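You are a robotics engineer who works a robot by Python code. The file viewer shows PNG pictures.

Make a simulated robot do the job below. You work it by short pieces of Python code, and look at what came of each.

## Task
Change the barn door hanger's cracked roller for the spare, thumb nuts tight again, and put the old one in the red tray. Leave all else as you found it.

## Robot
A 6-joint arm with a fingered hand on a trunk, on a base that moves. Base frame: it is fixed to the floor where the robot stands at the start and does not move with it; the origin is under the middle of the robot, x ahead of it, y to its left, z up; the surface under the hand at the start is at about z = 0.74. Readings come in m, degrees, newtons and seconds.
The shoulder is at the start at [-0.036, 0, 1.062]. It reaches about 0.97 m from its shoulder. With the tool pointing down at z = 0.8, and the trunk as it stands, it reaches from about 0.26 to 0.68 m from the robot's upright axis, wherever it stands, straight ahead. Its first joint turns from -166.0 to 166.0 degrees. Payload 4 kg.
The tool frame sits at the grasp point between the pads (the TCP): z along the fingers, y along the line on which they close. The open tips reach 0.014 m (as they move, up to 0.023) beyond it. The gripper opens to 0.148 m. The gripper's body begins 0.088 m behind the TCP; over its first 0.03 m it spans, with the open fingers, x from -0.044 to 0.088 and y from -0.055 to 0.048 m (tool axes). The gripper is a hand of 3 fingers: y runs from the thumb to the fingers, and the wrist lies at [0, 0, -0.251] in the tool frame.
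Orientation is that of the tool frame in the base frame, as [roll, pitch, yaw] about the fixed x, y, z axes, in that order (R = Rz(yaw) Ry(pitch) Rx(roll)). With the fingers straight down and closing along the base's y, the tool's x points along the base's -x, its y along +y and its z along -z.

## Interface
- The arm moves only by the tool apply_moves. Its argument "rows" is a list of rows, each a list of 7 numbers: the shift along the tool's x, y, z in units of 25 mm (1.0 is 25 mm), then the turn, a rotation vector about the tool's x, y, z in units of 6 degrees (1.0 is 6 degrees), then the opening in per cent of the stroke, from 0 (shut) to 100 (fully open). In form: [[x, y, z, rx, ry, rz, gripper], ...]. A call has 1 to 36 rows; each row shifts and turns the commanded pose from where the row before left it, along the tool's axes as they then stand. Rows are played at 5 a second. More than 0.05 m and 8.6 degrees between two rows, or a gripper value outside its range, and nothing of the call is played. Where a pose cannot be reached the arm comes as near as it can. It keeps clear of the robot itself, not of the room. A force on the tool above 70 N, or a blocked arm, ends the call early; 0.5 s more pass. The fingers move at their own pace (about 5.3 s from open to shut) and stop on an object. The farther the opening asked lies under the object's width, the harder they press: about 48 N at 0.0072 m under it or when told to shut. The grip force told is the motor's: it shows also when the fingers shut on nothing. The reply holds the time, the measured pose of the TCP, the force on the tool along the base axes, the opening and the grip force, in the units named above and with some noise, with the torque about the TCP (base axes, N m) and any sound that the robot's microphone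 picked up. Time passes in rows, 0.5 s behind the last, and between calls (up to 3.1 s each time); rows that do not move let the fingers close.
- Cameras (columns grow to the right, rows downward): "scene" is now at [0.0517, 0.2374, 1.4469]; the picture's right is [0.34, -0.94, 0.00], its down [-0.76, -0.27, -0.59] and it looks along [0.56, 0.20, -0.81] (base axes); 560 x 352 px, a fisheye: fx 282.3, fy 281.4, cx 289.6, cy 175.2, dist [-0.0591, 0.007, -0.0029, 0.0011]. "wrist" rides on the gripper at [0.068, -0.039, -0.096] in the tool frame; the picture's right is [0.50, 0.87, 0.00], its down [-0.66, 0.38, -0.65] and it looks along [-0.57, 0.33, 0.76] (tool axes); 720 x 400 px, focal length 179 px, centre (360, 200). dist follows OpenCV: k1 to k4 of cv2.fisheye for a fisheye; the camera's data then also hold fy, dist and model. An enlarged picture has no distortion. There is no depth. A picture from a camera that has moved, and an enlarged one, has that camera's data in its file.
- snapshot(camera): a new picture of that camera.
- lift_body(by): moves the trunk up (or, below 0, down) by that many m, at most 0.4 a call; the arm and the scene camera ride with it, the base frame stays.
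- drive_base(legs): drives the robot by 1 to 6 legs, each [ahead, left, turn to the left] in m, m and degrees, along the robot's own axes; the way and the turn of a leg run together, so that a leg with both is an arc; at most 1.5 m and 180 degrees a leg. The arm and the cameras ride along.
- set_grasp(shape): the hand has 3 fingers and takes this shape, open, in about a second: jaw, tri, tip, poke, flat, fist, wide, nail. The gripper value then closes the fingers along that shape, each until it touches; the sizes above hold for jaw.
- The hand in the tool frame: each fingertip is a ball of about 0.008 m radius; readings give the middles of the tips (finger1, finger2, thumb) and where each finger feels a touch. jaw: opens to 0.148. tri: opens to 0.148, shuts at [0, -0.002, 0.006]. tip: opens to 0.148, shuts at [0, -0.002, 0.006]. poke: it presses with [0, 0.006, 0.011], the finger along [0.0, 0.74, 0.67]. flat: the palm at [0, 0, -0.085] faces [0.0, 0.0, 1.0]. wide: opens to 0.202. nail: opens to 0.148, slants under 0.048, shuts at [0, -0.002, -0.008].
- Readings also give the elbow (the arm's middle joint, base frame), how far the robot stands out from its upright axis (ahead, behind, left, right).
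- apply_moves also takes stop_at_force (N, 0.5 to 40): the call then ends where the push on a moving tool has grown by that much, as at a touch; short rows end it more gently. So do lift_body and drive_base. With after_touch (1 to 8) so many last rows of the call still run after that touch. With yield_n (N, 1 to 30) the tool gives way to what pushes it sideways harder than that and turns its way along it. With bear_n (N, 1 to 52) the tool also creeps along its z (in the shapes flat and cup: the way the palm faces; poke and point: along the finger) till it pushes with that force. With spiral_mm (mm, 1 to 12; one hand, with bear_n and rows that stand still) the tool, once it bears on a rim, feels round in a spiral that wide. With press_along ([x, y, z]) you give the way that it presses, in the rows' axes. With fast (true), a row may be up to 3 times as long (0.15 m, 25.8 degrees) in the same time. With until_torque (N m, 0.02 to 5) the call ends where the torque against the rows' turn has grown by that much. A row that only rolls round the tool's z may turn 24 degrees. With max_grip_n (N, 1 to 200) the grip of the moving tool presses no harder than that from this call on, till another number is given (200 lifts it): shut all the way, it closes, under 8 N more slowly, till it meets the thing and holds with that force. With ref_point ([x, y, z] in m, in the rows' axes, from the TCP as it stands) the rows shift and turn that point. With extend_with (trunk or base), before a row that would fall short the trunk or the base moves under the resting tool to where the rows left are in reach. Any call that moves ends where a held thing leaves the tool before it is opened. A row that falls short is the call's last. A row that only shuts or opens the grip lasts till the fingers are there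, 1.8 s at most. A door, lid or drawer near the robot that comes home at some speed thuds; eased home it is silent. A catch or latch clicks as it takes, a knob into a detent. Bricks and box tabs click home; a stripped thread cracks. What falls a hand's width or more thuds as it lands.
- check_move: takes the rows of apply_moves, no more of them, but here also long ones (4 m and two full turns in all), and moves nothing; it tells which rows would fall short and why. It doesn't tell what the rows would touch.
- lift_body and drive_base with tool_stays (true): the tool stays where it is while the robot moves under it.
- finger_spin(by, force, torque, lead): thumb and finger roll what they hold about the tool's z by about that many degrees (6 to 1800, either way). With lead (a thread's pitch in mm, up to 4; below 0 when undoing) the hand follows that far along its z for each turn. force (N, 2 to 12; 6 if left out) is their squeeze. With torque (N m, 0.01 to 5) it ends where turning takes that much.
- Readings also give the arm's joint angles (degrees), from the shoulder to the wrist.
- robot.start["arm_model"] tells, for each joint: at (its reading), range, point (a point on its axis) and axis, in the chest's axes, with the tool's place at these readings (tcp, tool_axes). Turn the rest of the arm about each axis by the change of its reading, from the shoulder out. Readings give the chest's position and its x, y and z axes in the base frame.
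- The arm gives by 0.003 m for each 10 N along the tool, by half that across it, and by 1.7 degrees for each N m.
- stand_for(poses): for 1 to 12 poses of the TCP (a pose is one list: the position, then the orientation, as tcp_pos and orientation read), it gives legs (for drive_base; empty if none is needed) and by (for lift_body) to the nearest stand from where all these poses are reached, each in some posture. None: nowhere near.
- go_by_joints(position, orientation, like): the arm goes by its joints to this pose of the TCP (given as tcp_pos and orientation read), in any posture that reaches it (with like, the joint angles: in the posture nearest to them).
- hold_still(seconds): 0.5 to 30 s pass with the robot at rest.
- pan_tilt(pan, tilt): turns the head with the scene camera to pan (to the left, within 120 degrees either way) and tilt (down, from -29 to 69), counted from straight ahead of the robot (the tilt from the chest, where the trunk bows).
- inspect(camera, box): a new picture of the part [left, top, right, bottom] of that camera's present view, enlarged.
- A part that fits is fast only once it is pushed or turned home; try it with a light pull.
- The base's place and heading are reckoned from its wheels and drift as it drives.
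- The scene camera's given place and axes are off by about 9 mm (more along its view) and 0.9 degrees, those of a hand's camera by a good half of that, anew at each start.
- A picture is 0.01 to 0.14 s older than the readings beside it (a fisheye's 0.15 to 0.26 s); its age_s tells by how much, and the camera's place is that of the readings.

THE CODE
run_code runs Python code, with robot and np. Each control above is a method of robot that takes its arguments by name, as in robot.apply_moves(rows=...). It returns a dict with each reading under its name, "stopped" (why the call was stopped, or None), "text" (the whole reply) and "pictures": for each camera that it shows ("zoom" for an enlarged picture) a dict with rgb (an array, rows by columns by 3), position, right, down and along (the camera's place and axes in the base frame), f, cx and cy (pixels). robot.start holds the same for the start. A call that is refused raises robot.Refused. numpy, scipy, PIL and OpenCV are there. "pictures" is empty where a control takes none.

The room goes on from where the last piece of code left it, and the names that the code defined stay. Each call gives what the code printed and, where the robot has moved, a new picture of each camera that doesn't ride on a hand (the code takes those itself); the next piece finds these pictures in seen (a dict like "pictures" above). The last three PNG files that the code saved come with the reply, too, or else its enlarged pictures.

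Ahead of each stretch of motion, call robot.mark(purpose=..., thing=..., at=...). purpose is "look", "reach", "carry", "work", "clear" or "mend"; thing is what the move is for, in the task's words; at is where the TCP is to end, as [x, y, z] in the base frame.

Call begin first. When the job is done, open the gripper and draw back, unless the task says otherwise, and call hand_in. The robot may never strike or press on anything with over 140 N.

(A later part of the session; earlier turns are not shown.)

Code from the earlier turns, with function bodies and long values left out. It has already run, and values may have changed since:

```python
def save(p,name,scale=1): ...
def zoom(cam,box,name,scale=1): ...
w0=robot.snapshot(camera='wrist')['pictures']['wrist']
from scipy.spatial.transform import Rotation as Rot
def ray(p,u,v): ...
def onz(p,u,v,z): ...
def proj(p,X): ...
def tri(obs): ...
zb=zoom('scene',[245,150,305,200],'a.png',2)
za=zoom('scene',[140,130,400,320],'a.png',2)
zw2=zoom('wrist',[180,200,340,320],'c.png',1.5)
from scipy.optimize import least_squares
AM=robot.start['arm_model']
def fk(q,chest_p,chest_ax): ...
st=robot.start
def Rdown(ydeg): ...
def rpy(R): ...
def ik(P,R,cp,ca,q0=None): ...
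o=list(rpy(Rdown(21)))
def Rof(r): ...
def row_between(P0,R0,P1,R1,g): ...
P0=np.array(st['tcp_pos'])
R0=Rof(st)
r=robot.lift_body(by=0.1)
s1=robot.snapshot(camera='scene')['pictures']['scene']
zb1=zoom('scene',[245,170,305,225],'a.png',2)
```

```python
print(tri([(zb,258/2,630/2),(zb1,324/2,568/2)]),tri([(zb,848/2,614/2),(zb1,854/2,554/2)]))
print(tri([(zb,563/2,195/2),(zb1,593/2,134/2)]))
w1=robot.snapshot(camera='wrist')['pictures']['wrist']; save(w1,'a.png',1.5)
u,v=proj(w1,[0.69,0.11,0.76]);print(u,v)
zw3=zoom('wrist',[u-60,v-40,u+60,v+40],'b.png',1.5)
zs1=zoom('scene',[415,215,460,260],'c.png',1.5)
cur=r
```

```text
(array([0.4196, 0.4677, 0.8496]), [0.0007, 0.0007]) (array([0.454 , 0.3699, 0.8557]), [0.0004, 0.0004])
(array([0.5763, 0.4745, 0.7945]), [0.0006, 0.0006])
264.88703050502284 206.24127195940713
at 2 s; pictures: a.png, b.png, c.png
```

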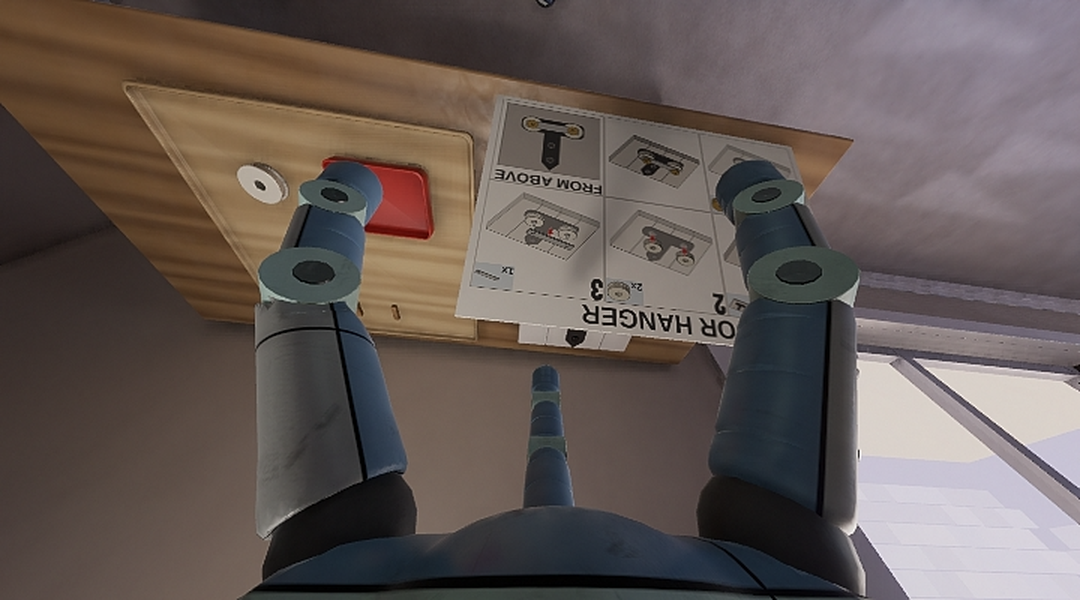

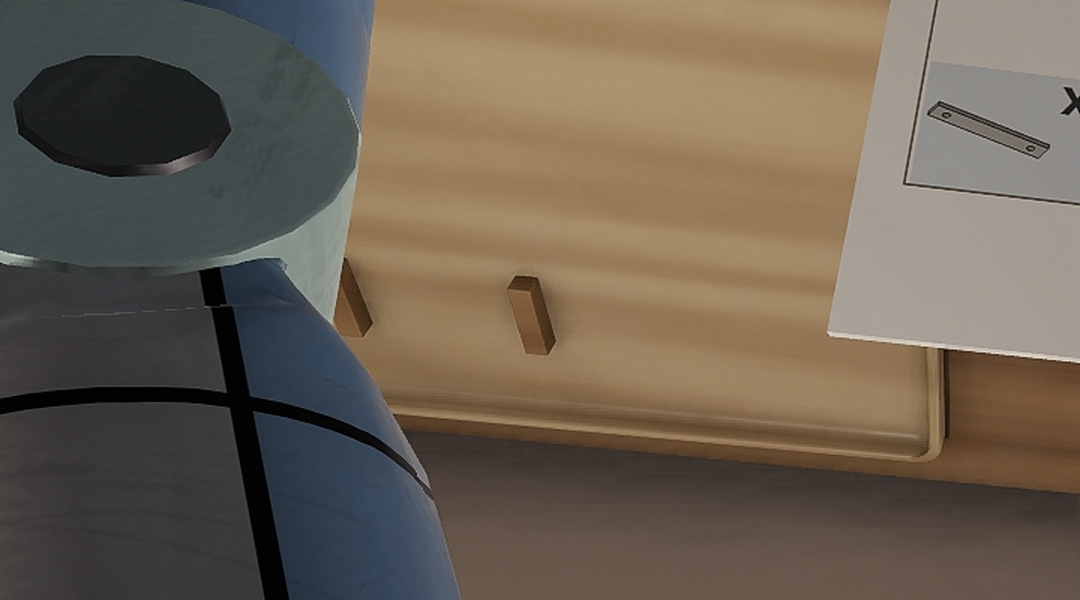

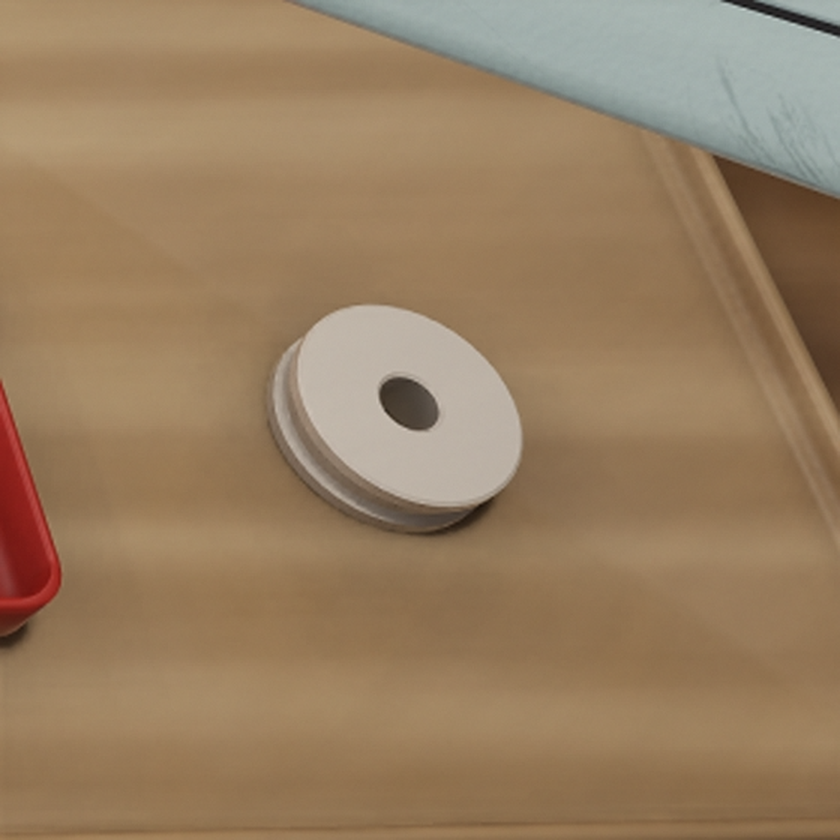

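```python
print(tri([(zw2,510/1.5,168/1.5),(zw3,555/1.5,343/1.5)]))
for uv in [(555,343),(538,276),(372,325),(347,260)]: print(onz(zw3,uv[0]/1.5,uv[1]/1.5,0.744))
for uv in [(547,355),(527,353),(529,291),(508,289)]: print(onz(zw3,uv[0]/1.5,uv[1]/1.5,0.756))
for extra in ([0.72,0.075,0.76],[0.70,0.075,0.76],[0.74,0.075,0.76]):
    print(extra,robot.stand_for(poses=[[0.446,0.486,0.78]+o,[0.446,0.486,0.9]+o,[0.525,-0.13,0.75]+o,extra+o])['text'])
    print(robot.stand_for(poses=[extra+o])['text'])
P0=np.array(cur['tcp_pos']);R0=Rof(cur)
for P in ([0.446,0.486,0.77],[0.47,0.5,0.77],[0.56,0.35,0.77],[0.6,0.33,0.77],[0.68,0.075,0.76],[0.70,0.075,0.76],[0.72,0.075,0.76]):
    Pu=np.array([P[0],P[1],0.9]);R1=Rdown(21)
    rows=[row_between(P0,R0,Pu,R1,100),row_between(Pu,R1,P,R1,100)]
    print(P,robot.check_move(rows=rows)['text'].split('\n')[0])
for i in range(3):
    q=robot.snapshot(camera='scene'); print(q['pictures']['scene']['position'],q['pictures']['scene']['along'],q['text'])
print(zb1['position'],zb1['along'],zb['position'],zb['along'])
```

```text
(array([0.7428, 0.1174, 0.7358]), [0.0001, 0.0001])
[0.7328 0.1187 0.744 ]
[0.6939 0.1037 0.744 ]
[0.7629 0.0443 0.744 ]
[0.7261 0.0298 0.744 ]
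[0.7279 0.1188 0.756 ]
[0.7311 0.1107 0.756 ]
[0.6913 0.1041 0.756 ]
[0.6947 0.0961 0.756 ]
[0.72, 0.075, 0.76] legs: None
by: None
legs: [[0.075, -0.075, 0.0]]
by: 0.0
[0.7, 0.075, 0.76] legs: [[0.075, -0.075, 0.0], [0.0, 0.0, -30.0]]
by: -0.1
legs: [[0.075, -0.075, 0.0]]
by: 0.0
[0.74, 0.075, 0.76] legs: None
by: None
legs: None
by: None
[0.446, 0.486, 0.77] every row is in reach
[0.47, 0.5, 0.77] every row is in reach
[0.56, 0.35, 0.77] every row is in reach
[0.6, 0.33, 0.77] every row is in reach
[0.68, 0.075, 0.76] every row is in reach
[0.7, 0.075, 0.76] would fall short: row 2 (row 2: the arm is stretched; short by 0.012 m and 0.0 degrees; no clear posture reaches the last pose from here; it does with the base 0.1 m ahead and 0.0 to the left; it does with the tool turned by [5.0, -14.0, 0.0] degrees about the base axes; with extend_with the robot looks for a place from which the rows are in reach)
[0.72, 0.075, 0.76] would fall short: row 1, 2 (row 1: the arm is stretched; short by 0.009 m and 1.0 degrees; no clear posture reaches the last pose from here; it does with the base 0.1 m ahead and 0.0 to the left; it does with the tool turned by [11.0, -28.0, 0.0] degrees about the base axes; with extend_with the robot looks for a place from which the rows are in reach)
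[0.0432 0.2376 1.5513] [ 0.558   0.2004 -0.8053] taken
[0.0432 0.2376 1.5513] [ 0.558   0.2004 -0.8053] taken
[0.0432 0.2376 1.5513] [ 0.558   0.2004 -0.8053] taken
[0.0432 0.2376 1.5513] [ 0.558   0.2004 -0.8053] [0.0517 0.2374 1.4469] [ 0.5572  0.2005 -0.8058]
at 2 s; pictures: scene
```

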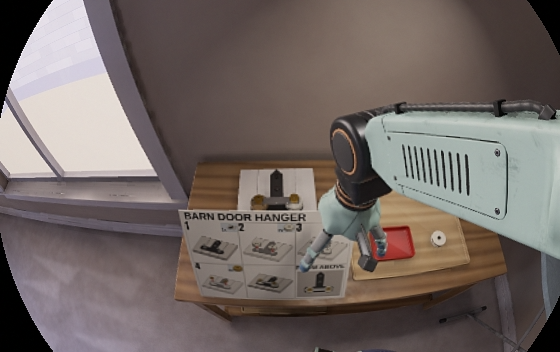

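```python
from scipy.interpolate import CubicSpline, PchipInterpolator
from scipy.spatial.transform import Slerp
TH=21.0
A_=np.array([np.cos(np.radians(TH)),np.sin(np.radians(TH)),0]);L_=np.array([-A_[1],A_[0],0]);Z_=np.array([0,0,1.])
def al(a,l,z): return a*A_+l*L_+z*Z_
def toal(P): return np.array([np.dot(P,A_),np.dot(P,L_),P[2]])
G=[100.]
def brief(r):
    print({k:r[k] for k in ('time','tcp_pos','orientation','wrist_force','wrist_torque','grip_width','grasp_force','stopped') if k in r})
def plan(wps,R1=None,g=None,v=0.03,rad=0.04,start=None,nmin=3):
    """rows along a polyline with rounded corners, eased at both ends; v = mean m per row"""
    P0=np.array(cur['tcp_pos']) if start is None else start[0]; R0=Rof(cur) if start is None else start[1]
    if R1 is None: R1=R0
    if g is None: g=G[0]
    W=[P0]+[np.array(w,float) for w in wps]; pts=[W[0]]
    for i in range(1,len(W)-1):
        a,b,c=W[i-1],W[i],W[i+1]; la,lc=np.linalg.norm(a-b),np.linalg.norm(c-b)
        p=b+(a-b)/la*min(rad,la*0.5); q=b+(c-b)/lc*min(rad,lc*0.5)
        for t in np.linspace(0,1,12): pts.append((1-t)**2*p+2*t*(1-t)*b+t*t*q)
    pts.append(W[-1]);pts=np.array(pts);s=np.r_[0,np.cumsum(np.linalg.norm(np.diff(pts,axis=0),axis=1))]
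    ang=np.degrees(np.linalg.norm(Rot.from_matrix(R0.T@R1).as_rotvec()))
    n=int(min(34,max(nmin,np.ceil(s[-1]/v),np.ceil(ang/5.3))))
    sl=Slerp([0,1],Rot.from_matrix([R0,R1]));rows=[];Pp,Rp=P0,R0
    for k in range(1,n+1):
        t=k/n;e=min(1,3*t*t-2*t**3)
        P=np.array([np.interp(e*s[-1],s,pts[:,j]) for j in range(3)]);R=sl(e).as_matrix()
        rows.append(row_between(Pp,Rp,P,R,g));Pp,Rp=P,R
    return rows
def play(rows,**kw):
    global cur
    cur=robot.apply_moves(rows=rows,**kw);G[0]=rows[-1][6];brief(cur);return cur
def go(wps,R1=None,g=None,v=0.03,rad=0.04,nmin=3,**kw): return play(plan(wps,R1,g,v,rad,nmin=nmin),**kw)
RD=Rdown(TH)
tgt=al(0.585,0.19,0.99)
robot.mark(purpose='reach',thing='right thumb nut',at=[0.485,0.378,0.82])
cur=robot.set_grasp(shape='tip');print(cur['text'])
go([al(0.585,0.19,1.085),tgt],RD,g=60,v=0.025,rad=0.06)
print(cur['text'])
w2=robot.snapshot(camera='wrist')['pictures']['wrist']; save(w2,'a.png',2); cur2=cur
```

```text
time: 2.7
tcp_pos: [0.267, 0.2189, 1.0887]
orientation: [-179.9, -0.1, 180.0]
wrist_force: [0.0, 0.1, 0.7]
wrist_torque: [-0.02, 0.0, -0.02]
grip_width: 0.1479
grasp_force: 0.1
shape: tip
fingertips: [[0.0716, 0.0421, 0.0059], [-0.0713, 0.0405, 0.0068], [0.0001, -0.0821, 0.0063]]
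joint angles: [-40.2, 0.9, 0.0, 126.6, -3.7, 49.4, -47.5]
elbow: [0.0535, 0.0299, 1.5366]
trunk travel left (down, up): [-0.314, 0.003]
robot x, y, heading: [-0.0001, -0.0008, 0.0]
stands out: [0.349, 0.26, 0.362, 0.26]
chest position: [-0.0373, -0.0012, 1.1673]
chest axes: [[0.9973, 0.0, -0.0735], [0.0, 1.0, 0.0], [0.0735, 0.0, 0.9973]]
head pan, tilt: [19.8, 53.7]
{'time': 5.9, 'tcp_pos': [0.4776, 0.3876, 0.9924], 'orientation': [179.7, 0.2, 110.9], 'wrist_force': [-0.6, 0.0, 0.0], 'wrist_torque': [0.0, -0.04, -0.02], 'grip_width': 0.0891, 'grasp_force': 0.1, 'stopped': None}
time: 5.9
tcp_pos: [0.4776, 0.3876, 0.9924]
orientation: [179.7, 0.2, 110.9]
wrist_force: [-0.6, 0.0, 0.0]
wrist_torque: [0.0, -0.04, -0.02]
grip_width: 0.0891
grasp_force: 0.1
shape: tip
fingertips: [[0.0451, 0.0265, 0.0057], [-0.0452, 0.0264, 0.0053], [-0.0003, -0.0518, 0.0053]]
joint angles: [-39.2, 45.0, 0.0, 72.8, -3.3, 58.9, 20.0]
elbow: [0.2358, 0.185, 1.3878]
joints allow a turn about the tool's z of: [150.0, -190.0]
trunk travel left (down, up): [-0.314, 0.003]
robot x, y, heading: [-0.0001, -0.0008, 0.0]
stands out: [0.544, 0.26, 0.468, 0.26]
chest position: [-0.0373, -0.0012, 1.1673]
chest axes: [[0.9973, 0.0, -0.0734], [0.0, 1.0, 0.0], [0.0734, 0.0, 0.9973]]
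head pan, tilt: [19.8, 53.7]
at 6 s; pictures: scene, a.png
```

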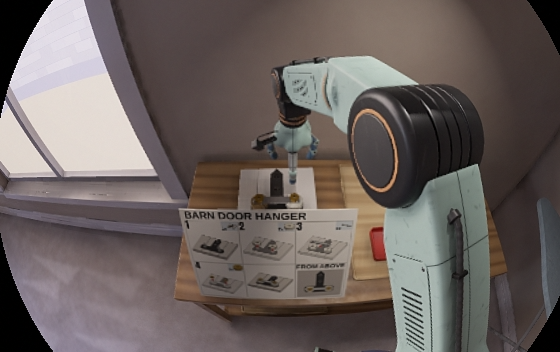

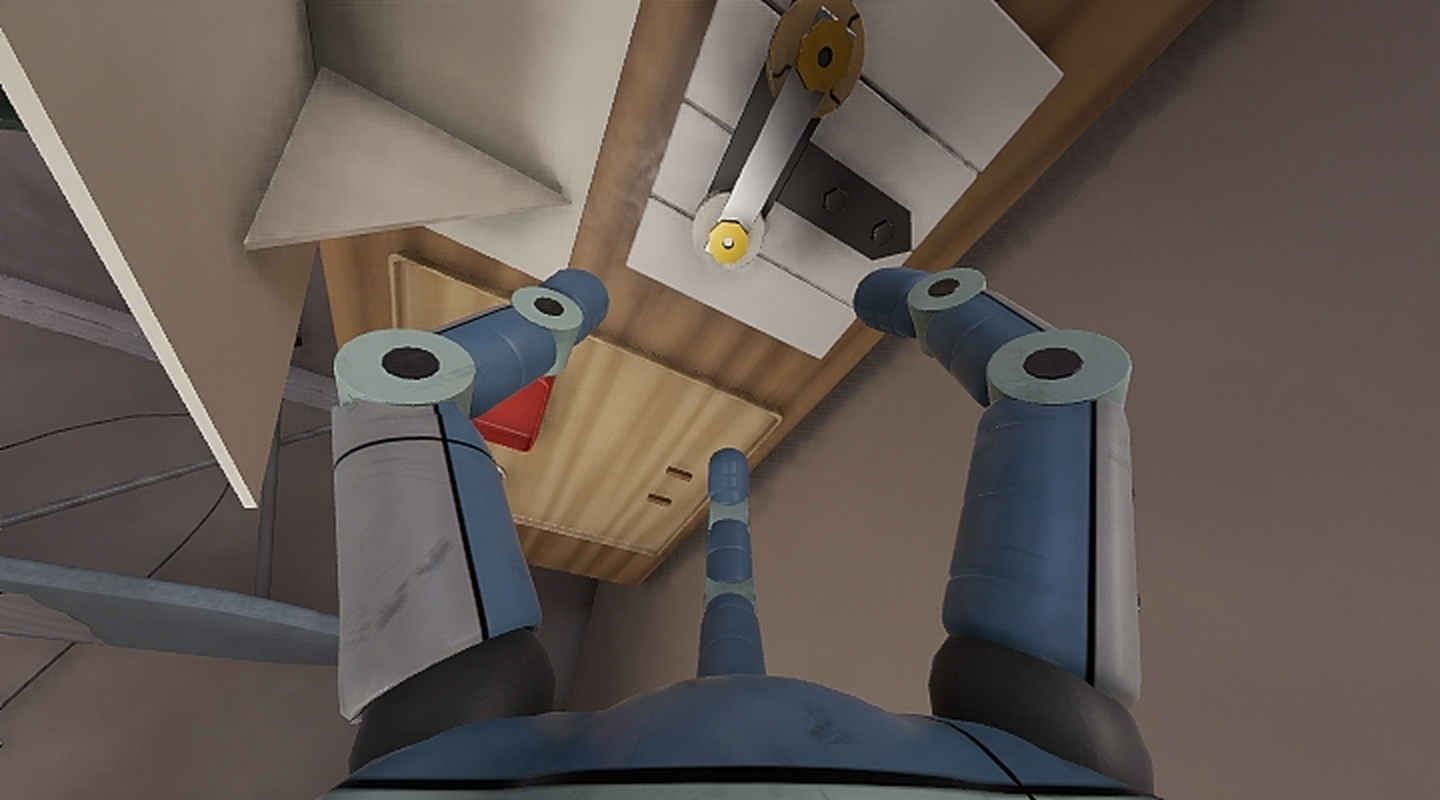

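```python
def zat(cam,X,half,name=None,scale=1.5,base=None):
    b=robot.snapshot(camera=cam)['pictures'][cam] if base is None else base
    u,v=proj(b,X); H,W=b['rgb'].shape[:2]
    hw=half*(1.8 if cam=='wrist' else 1)
    box=[max(0,u-hw),max(0,v-half),min(W,u+hw),min(H,v+half)]
    p=robot.inspect(camera=cam,box=[float(x) for x in box])['pictures']['zoom']
    if name: save(p,name,scale)
    return p
w2R=zoom('wrist',[304,88,424,155],'a.png',2)
w2L=zoom('wrist',[352,0,472,67],'b.png',2)
s2=zoom('scene',[245,165,305,220],'c.png',2)
for p in (w2R,w2L,s2): print({k:v for k,v in p.items() if k!='rgb'})
```

```text
{'position': array([0.4165, 0.4376, 1.0874]), 'right': array([0.6315, 0.7754, 0.0048]), 'down': array([ 0.5825, -0.4785,  0.6571]), 'along': array([ 0.5118, -0.4122, -0.7538]), 'f': 1069.3, 'cx': 336.1, 'cy': 668.7, 'age_s': 0.089}
{'position': array([0.4165, 0.4376, 1.0874]), 'right': array([0.6315, 0.7754, 0.0048]), 'down': array([ 0.5825, -0.4785,  0.6571]), 'along': array([ 0.5118, -0.4122, -0.7538]), 'f': 1069.3, 'cx': 49.6, 'cy': 1194.0, 'age_s': 0.089}
{'position': array([0.0447, 0.2374, 1.5513]), 'right': array([ 0.3385, -0.941 ,  0.    ]), 'down': array([-0.7582, -0.2728, -0.5922]), 'along': array([ 0.5572,  0.2005, -0.8058]), 'f': 2089.1, 'cx': 390.8, 'cy': 148.5, 'age_s': 0.219}
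at 6 s; pictures: a.png, b.png, c.png
```

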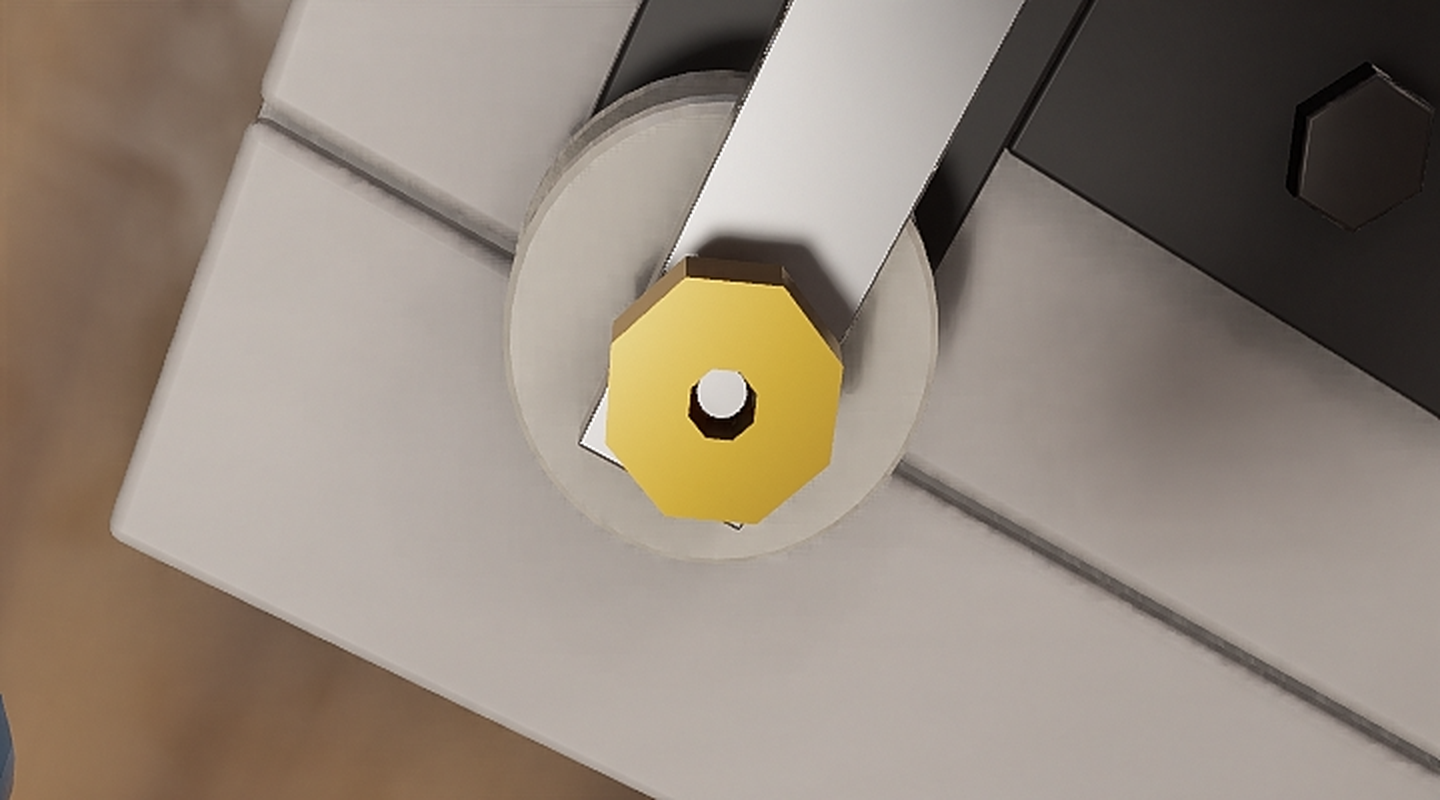

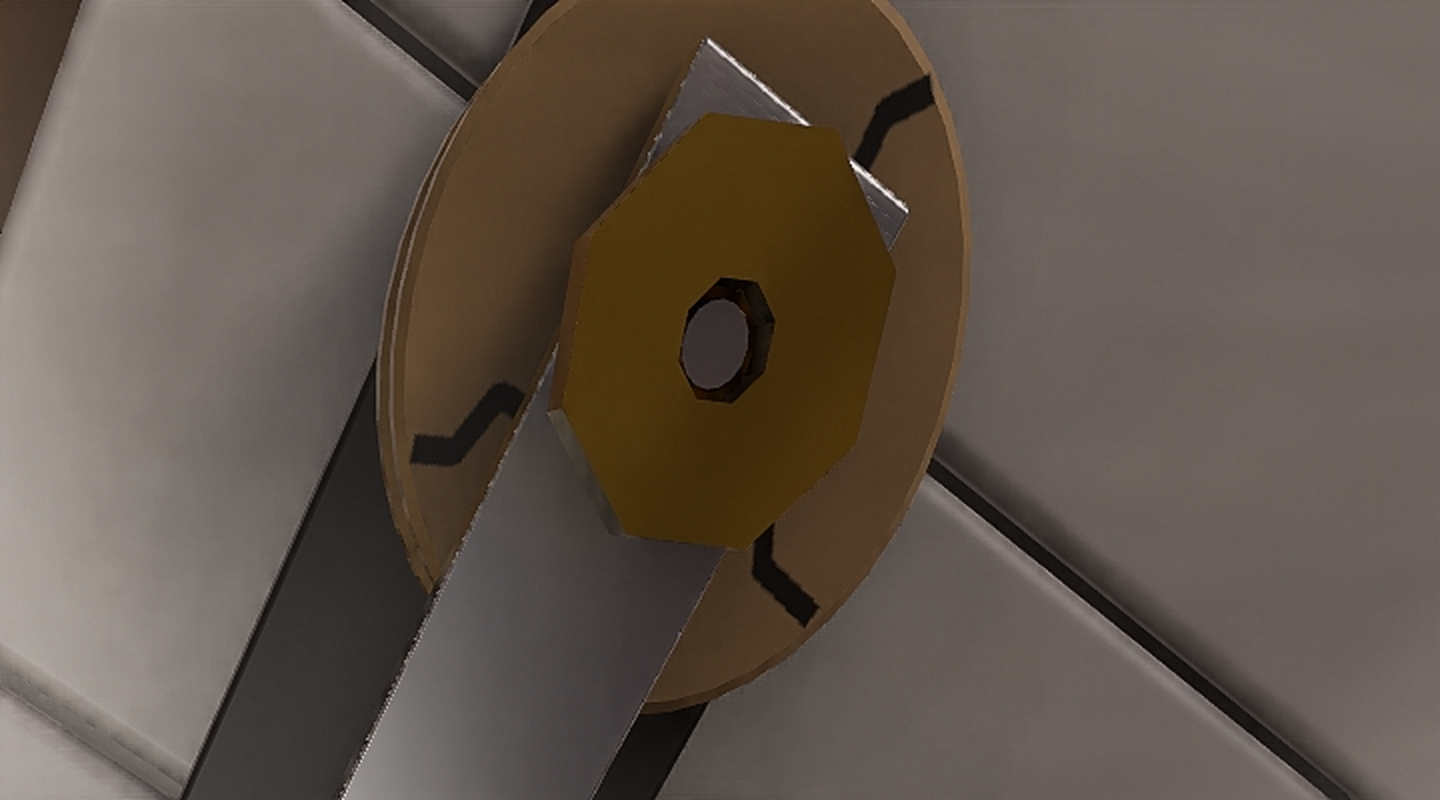

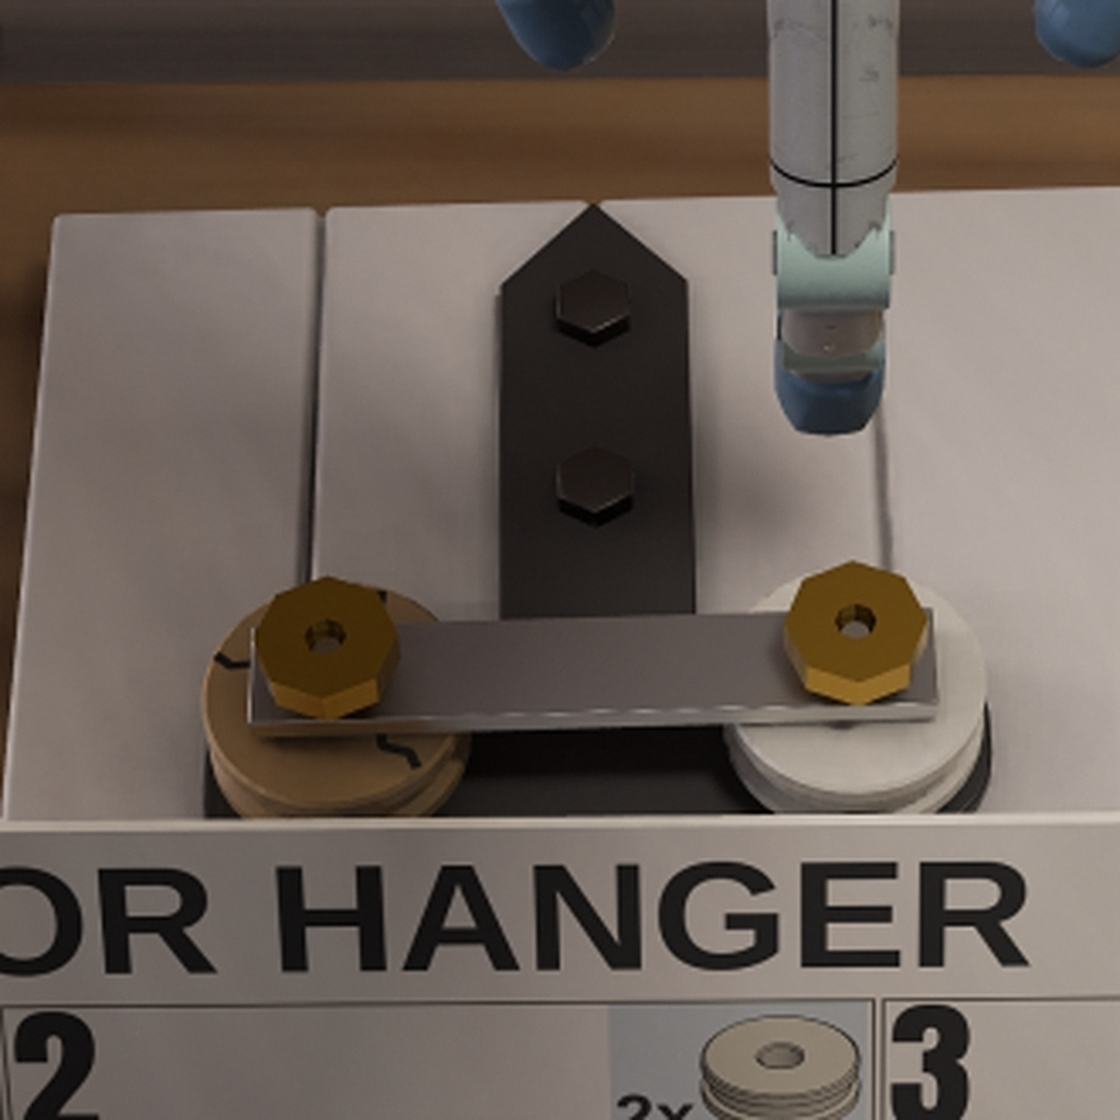

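```python
NR,e=tri([(w2R,722/2,404/2),(s2,855/2,621/2)]);print(NR,e,toal(NR))
NL,e=tri([(w2L,727/2,341/2),(s2,326/2,635/2)]);print(NL,e,toal(NL),np.linalg.norm(NL-NR))
go([[NR[0],NR[1],0.875]],RD,g=40,v=0.02)
print(cur['fingertips'])
cur3=cur
w3=robot.snapshot(camera='wrist')['pictures']['wrist']; save(w3,'a.png',2)
w3R=zat('wrist',NR,45,'b.png',2,w3)
s3=zoom('scene',[245,165,315,225],'c.png',2)
```

```text
[0.4954 0.3837 0.7887] [0.001, 0.001] [0.6    0.1807 0.7887]
[0.4467 0.4892 0.8016] [0.005, 0.005] [0.5924 0.2967 0.8016] 0.11690829235980535
{'time': 7.6, 'tcp_pos': [0.496, 0.3853, 0.8737], 'orientation': [-179.8, -0.3, 110.9], 'wrist_force': [0.4, 0.2, -0.5], 'wrist_torque': [-0.01, -0.02, 0.03], 'grip_width': 0.0595, 'grasp_force': 0.1, 'stopped': None}
[[0.0327, 0.0184, 0.0065], [-0.0321, 0.0176, 0.0059], [0.0003, -0.036, 0.0052]]
at 8 s; pictures: scene, a.png, b.png, c.png
```

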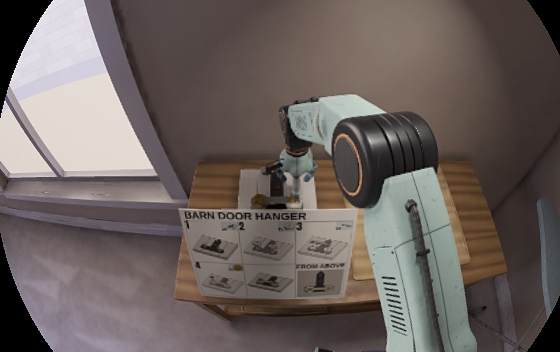

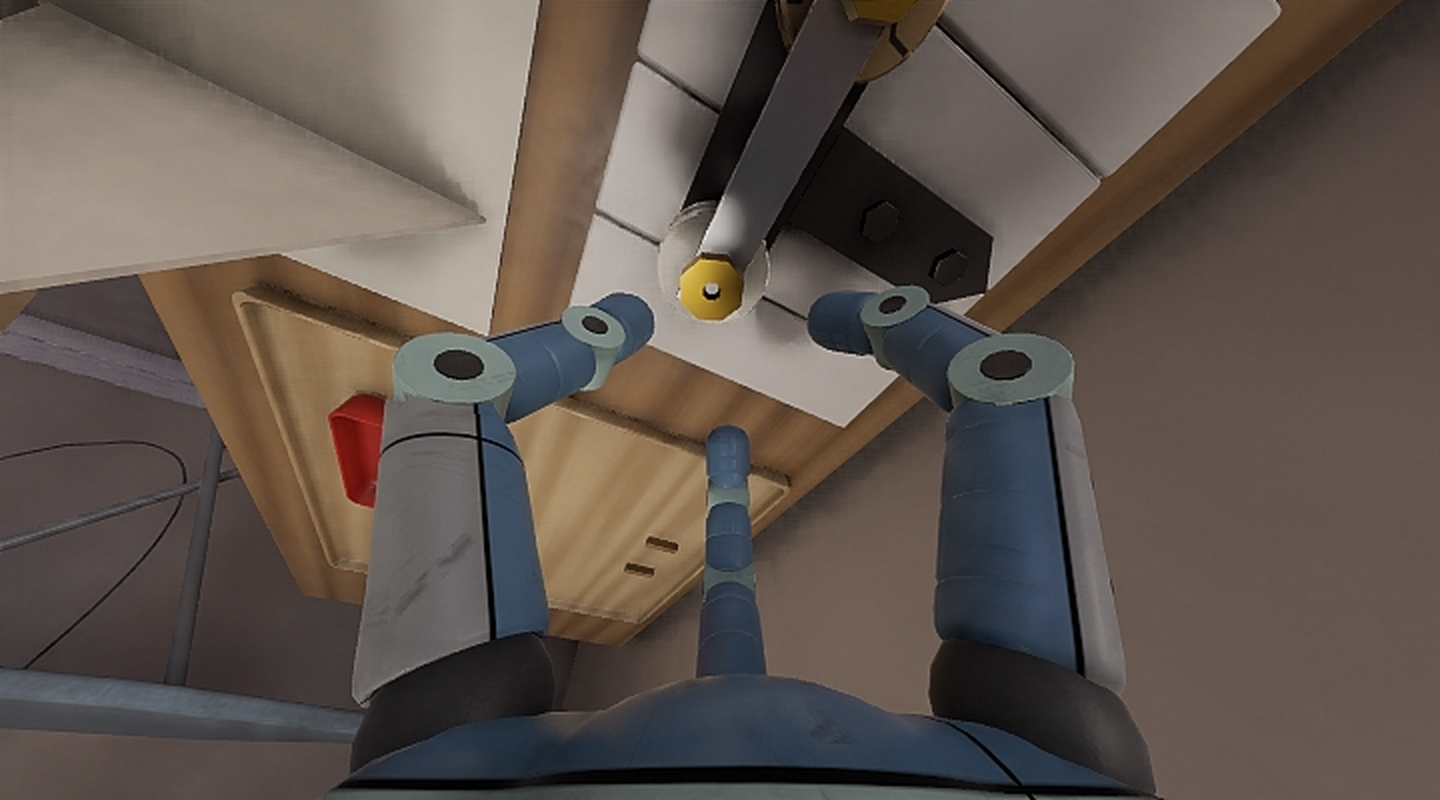

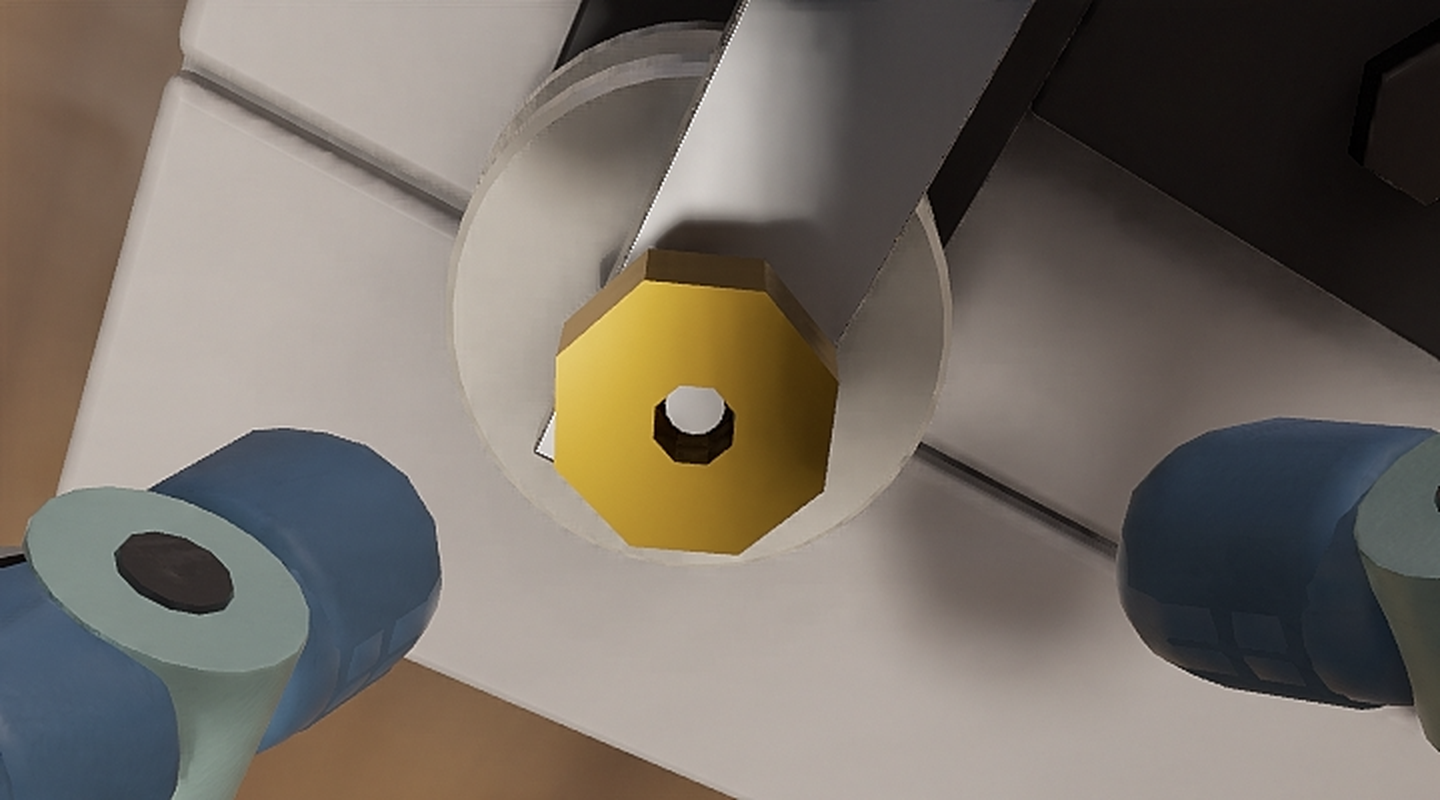

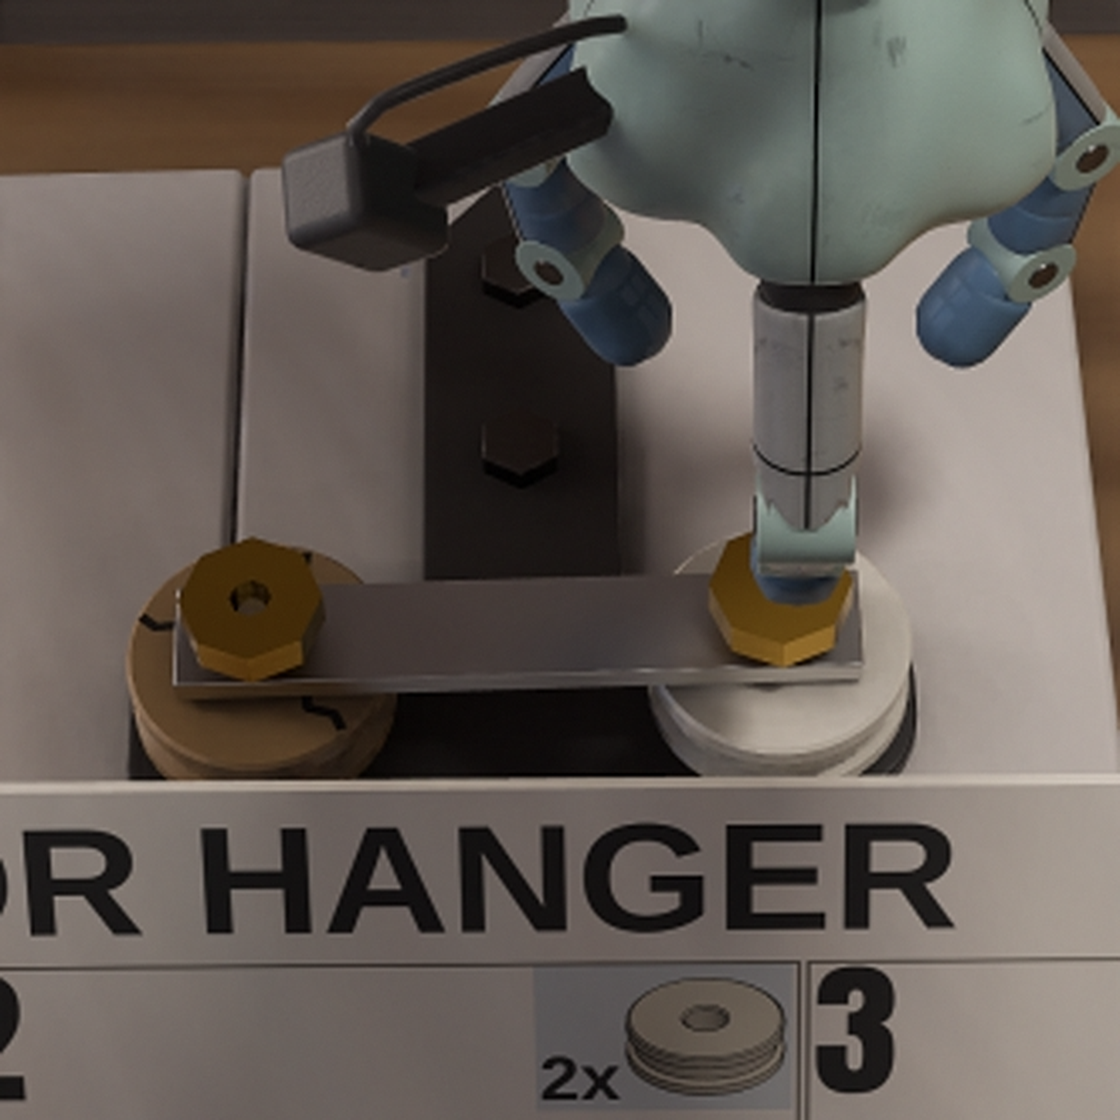

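```python
w3T=zoom('wrist',[250,130,370,197],'a.png',2)
w3F1=zoom('wrist',[370,130,490,197],'b.png',2)
w3F2=zoom('wrist',[304,200,424,267],'c.png',2)
def toolcam(p,r):
    R=Rof(r);P=np.array(r['tcp_pos'])
    return R.T@(p['position']-P),R.T@np.column_stack([p['right'],p['down'],p['along']])
for p,r in((w0,st),(w2,cur2),(w3,cur3)): print(*toolcam(p,r))
```

```text
[ 0.0673 -0.0393 -0.0967] [[ 0.5006 -0.6552 -0.5657]
 [ 0.8657  0.3791  0.327 ]
 [ 0.0003 -0.6534  0.7569]]
[ 0.0682 -0.0387 -0.0954] [[ 0.4991 -0.6571 -0.565 ]
 [ 0.8666  0.3769  0.3271]
 [-0.002  -0.6528  0.7575]]
[ 0.0663 -0.039  -0.0968] [[ 0.5008 -0.6552 -0.5657]
 [ 0.8656  0.3781  0.3284]
 [-0.0013 -0.6541  0.7564]]
at 8 s; pictures: a.png, b.png, c.png
```

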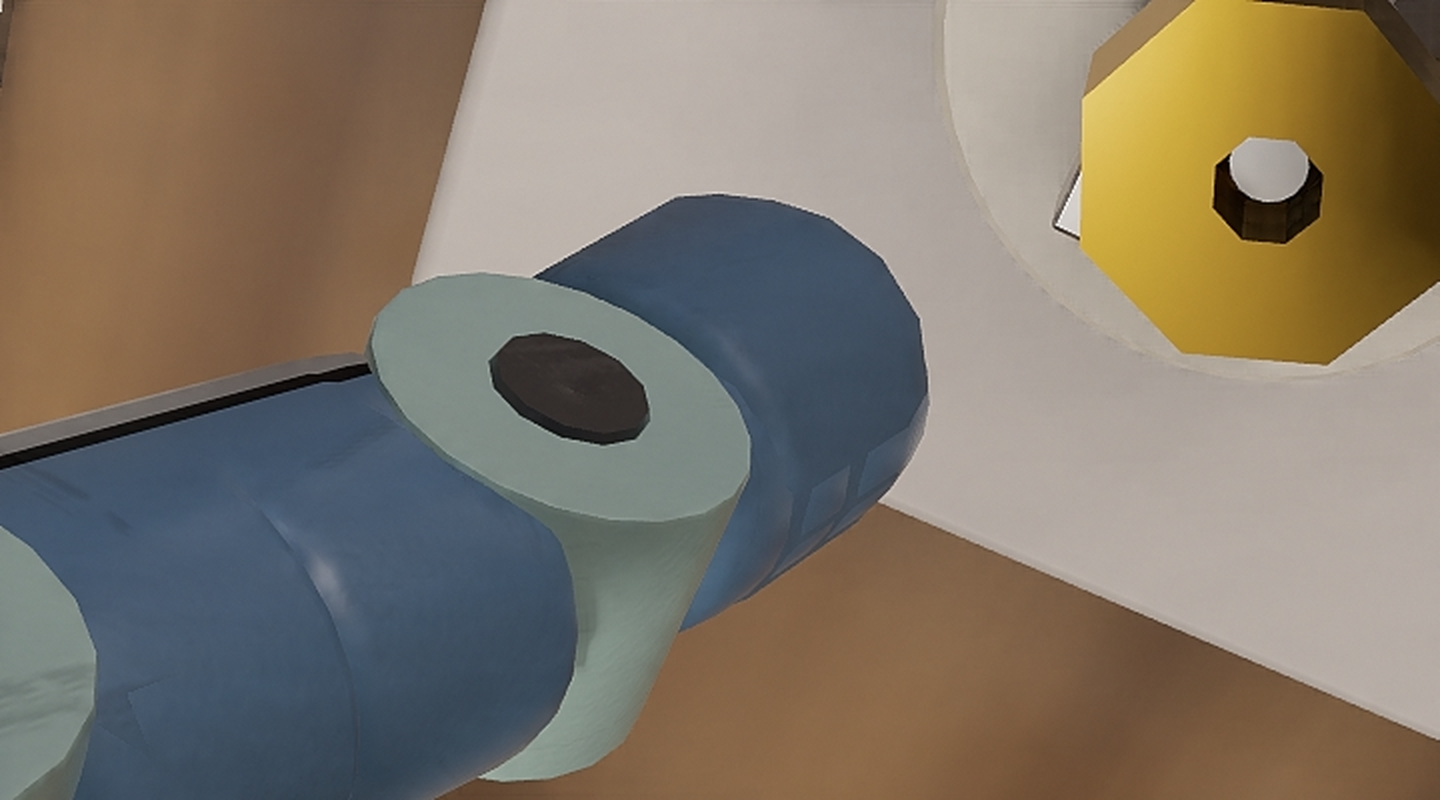

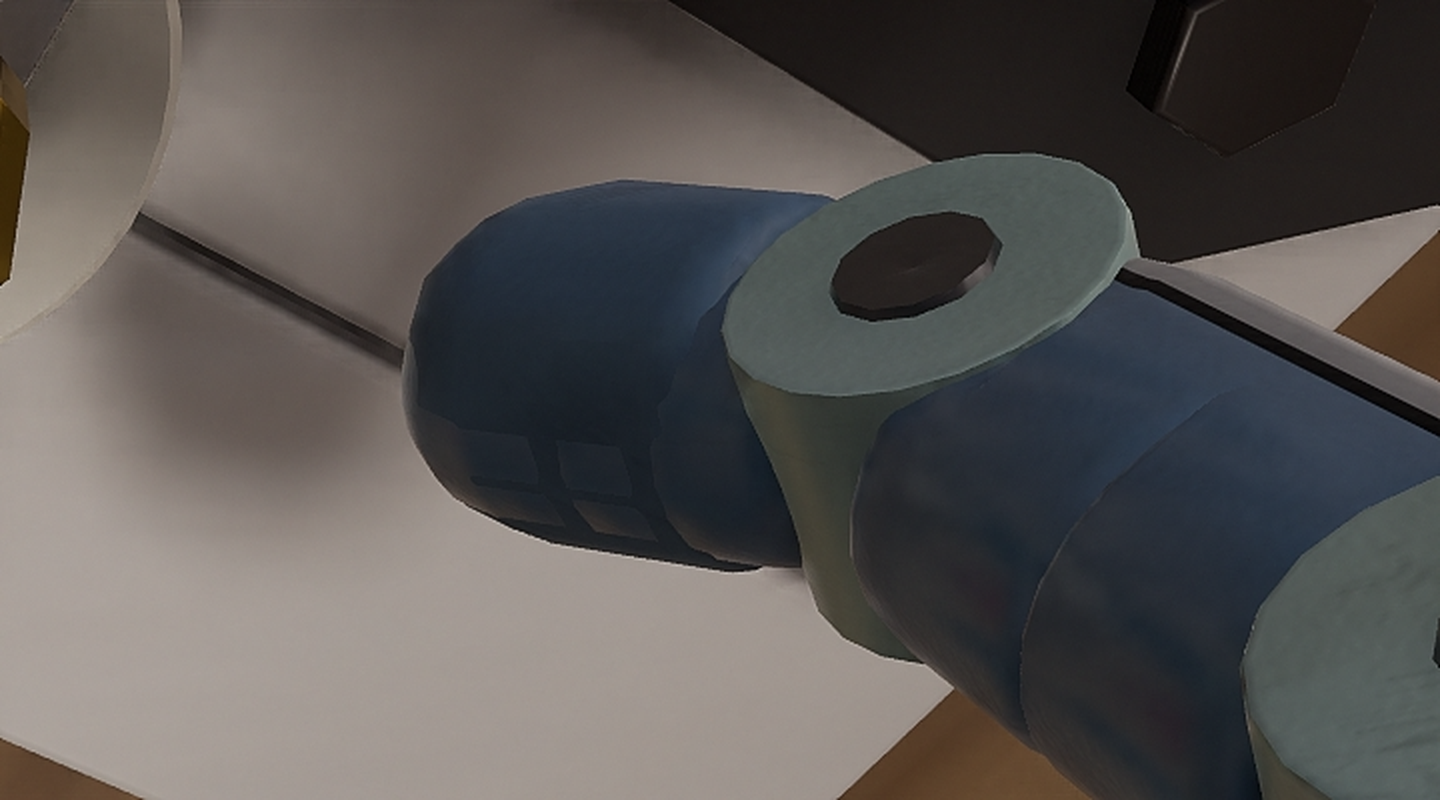

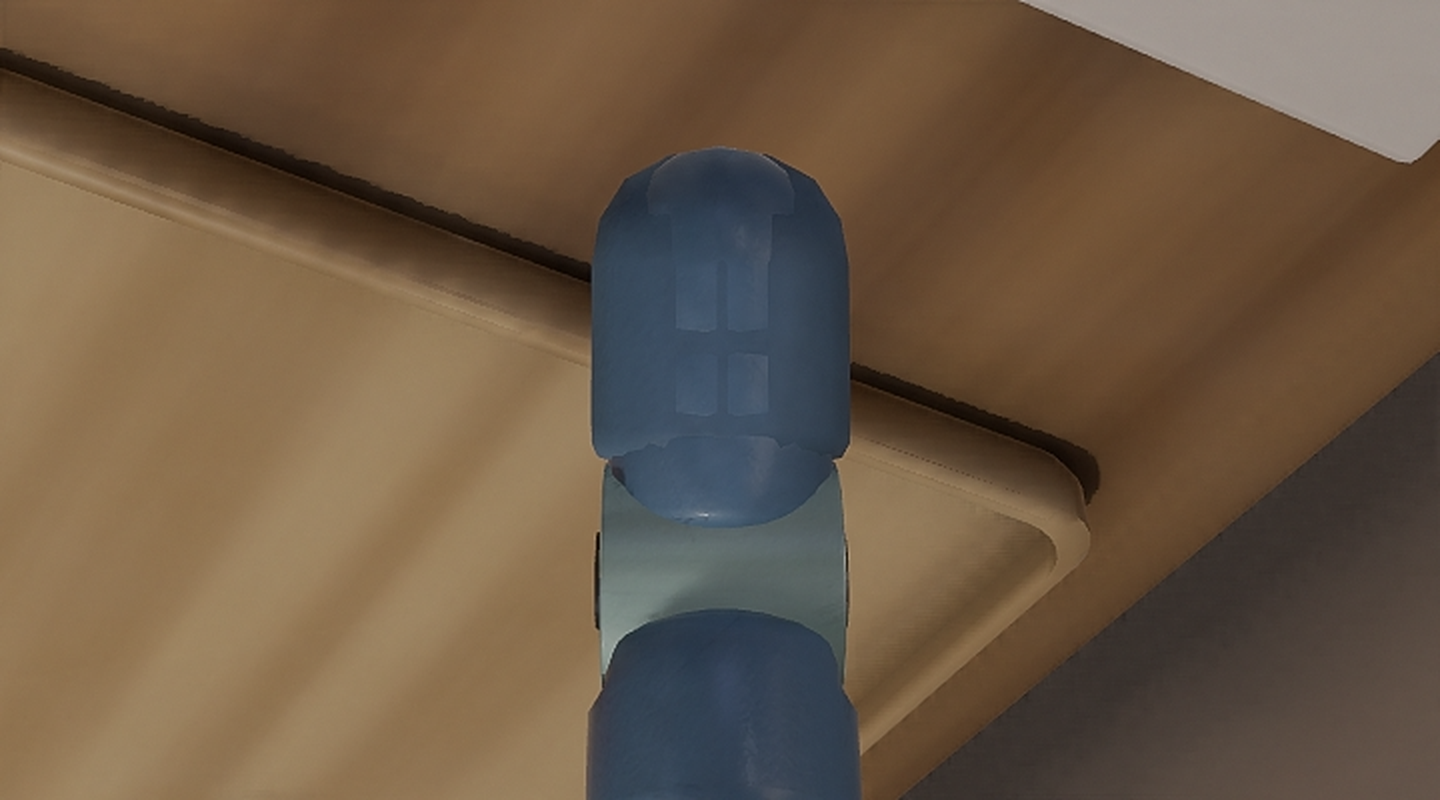

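```python
def camR(p):
    M=np.column_stack([p['right'],p['down'],p['along']]);U,_,Vt=np.linalg.svd(M);return U@Vt
c30,s30=np.cos(np.radians(30)),0.5
tl=np.arctan2(0.6535,0.757)
Rc0=np.column_stack([[s30,c30,0],[-c30*np.cos(tl),s30*np.cos(tl),-np.sin(tl)],[-c30*np.sin(tl),s30*np.sin(tl),np.cos(tl)]])
tc0=np.array([0.0675,-0.039,-0.0963])
def toolpose(p):
    R=camR(p)@Rc0.T;return np.array(p['position'])-R@tc0,R
CAL=np.zeros(6)
def fix(p,c=None):
    c=CAL if c is None else c
    P,R=toolpose(p);Rc=R@Rot.from_rotvec(c[3:]).as_matrix()@Rc0
    q=dict(p);q['position']=P+R@(tc0+c[:3]);q['right'],q['down'],q['along']=Rc.T;return q
def octa(C,Rr,ph,n=8): return [np.array(C)+Rr*np.array([np.cos(ph-k*2*np.pi/n),np.sin(ph-k*2*np.pi/n),0]) for k in range(n)]
sil=[(w3T,[0.0003,-0.036,0.0055],[(775,200),(830,219),(883,258),(919,319),(928,385),(920,440),(893,487)]),
(w3F1,[0.0325,0.0182,0.0062],[(525,197),(480,222),(425,275),(408,330),(402,385),(414,445),(450,495),(500,523)]),
(w3F2,[-0.0323,0.0178,0.006],[(600,220),(625,180),(680,152),(722,146),(765,152),(818,182),(842,220)])]
oR=[(w2R,[(686,278),(783,285),(843,367),(830,463),(757,523),(666,516),(607,443),(611,346)]),(w3R,[(645,280),(766,291),(838,383),(826,490),(738,555),(627,545),(554,466),(556,356)])]
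oL=[(w2L,[(708,112),(836,127),(896,271),(857,445),(743,550),(625,534),(563,410),(592,234)])]
pts=[[(w2R,1012,150),(w3R,1031,112)],[(w2R,262,118),(w3R,184,70)],[(w2,822,358),(w3F2,1410,164)],[(w2,1063,73),(w3,1281,8)],[(w2,570,202),(w3,486,219)],[(w2R,580,443),(w3R,534,453)]]
def px(u,v): return np.array([u/2-0.25,v/2-0.25])+0.25
def res(x,usesil=True):
    c=x[:6];out=[*(c[:3]/0.003),*(c[3:]/np.radians(0.35))]
    rb=x[6];out.append((rb-0.0085)/0.001)
    if usesil:
      for p,tip,S in sil:
        P,R=toolpose(p);X=P+R@np.array(tip);q=fix(p,c)
        for u,v in S:
            o_,d=ray(q,*px(u,v));out.append((np.linalg.norm(np.cross(X-o_,d))-rb)/0.0008)
    z,Rr=x[7],x[8]
    for obs,k in((oR,9),(oL,12)):
        V=octa([x[k],x[k+1],z],Rr,x[k+2])
        for p,S in obs:
            q=fix(p,c)
            for X,(u,v) in zip(V,S): out+=list((proj(q,X)-px(u,v))/1.0)
    for i,ob in enumerate(pts):
        X=x[15+3*i:18+3*i]
        for p,u,v in ob: out+=list((proj(fix(p,c),X)-px(u,v))/(1.5 if p['f']>300 else 0.5))
    return np.array(out)
x0=np.r_[np.zeros(6),0.0085,0.8,0.016,0.49,0.38,2.9,0.447,0.489,2.9,np.concatenate([tri([(p,*px(u,v)) for p,u,v in ob])[0] for ob in pts])]
for us in (False,True):
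    s=least_squares(res,x0,args=(us,),x_scale='jac');x=s.x;sd=np.sqrt(np.diag(np.linalg.inv(s.jac.T@s.jac)))
    print('cost',s.cost,len(s.fun),'\n t',x[:3],'r',np.degrees(x[3:6]),'\n',x[6:15],'\n sd',sd[:15],'\n',x[15:].reshape(-1,3),np.hypot(x[9]-x[12],x[10]-x[13]),np.degrees(np.arctan2(x[13]-x[10],x[12]-x[9]))-90)
print(toolpose(w3)[0],rpy(toolpose(w3)[1]))
```

```text
cost 11.754673363677304 79 
 t [-0.      0.     -0.0001] r [ 0.6731 -0.5474  0.1234] 
 [0.0085 0.8195 0.0149 0.4847 0.3862 2.7618 0.4416 0.4868 2.7603] 
 sd [0.003  0.003  0.003  0.001  0.0017 0.006  0.001  0.0033 0.0001 0.0031
 0.0031 0.0072 0.003  0.003  0.007 ] 
 [[0.4964 0.4262 0.7684]
 [0.4307 0.351  0.7659]
 [0.6524 0.3797 0.7687]
 [0.5529 0.6152 0.7636]
 [0.3901 0.2848 0.7386]
 [0.4799 0.3669 0.8078]] 0.10951319238380525 23.166819804487574
cost 17.38661553181089 101 
 t [-0.0054  0.0017  0.0037] r [ 0.6685 -0.5113  0.3597] 
 [0.0085 0.8155 0.015  0.488  0.3816 2.7576 0.4453 0.4826 2.7562] 
 sd [0.0007 0.0006 0.0014 0.0009 0.0016 0.0046 0.0003 0.0021 0.0001 0.0008
 0.0007 0.0059 0.0009 0.0006 0.0058] 
 [[0.4998 0.4217 0.7643]
 [0.4337 0.3467 0.7619]
 [0.6557 0.3746 0.7647]
 [0.5571 0.6105 0.7599]
 [0.3929 0.2807 0.7347]
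 [0.4831 0.3624 0.8037]] 0.10963578832085413 22.926181497812806
[0.4966 0.3843 0.8743] [-179.887    -0.2963  110.9495]
at 8 s; pictures: none, as the robot has not moved
```

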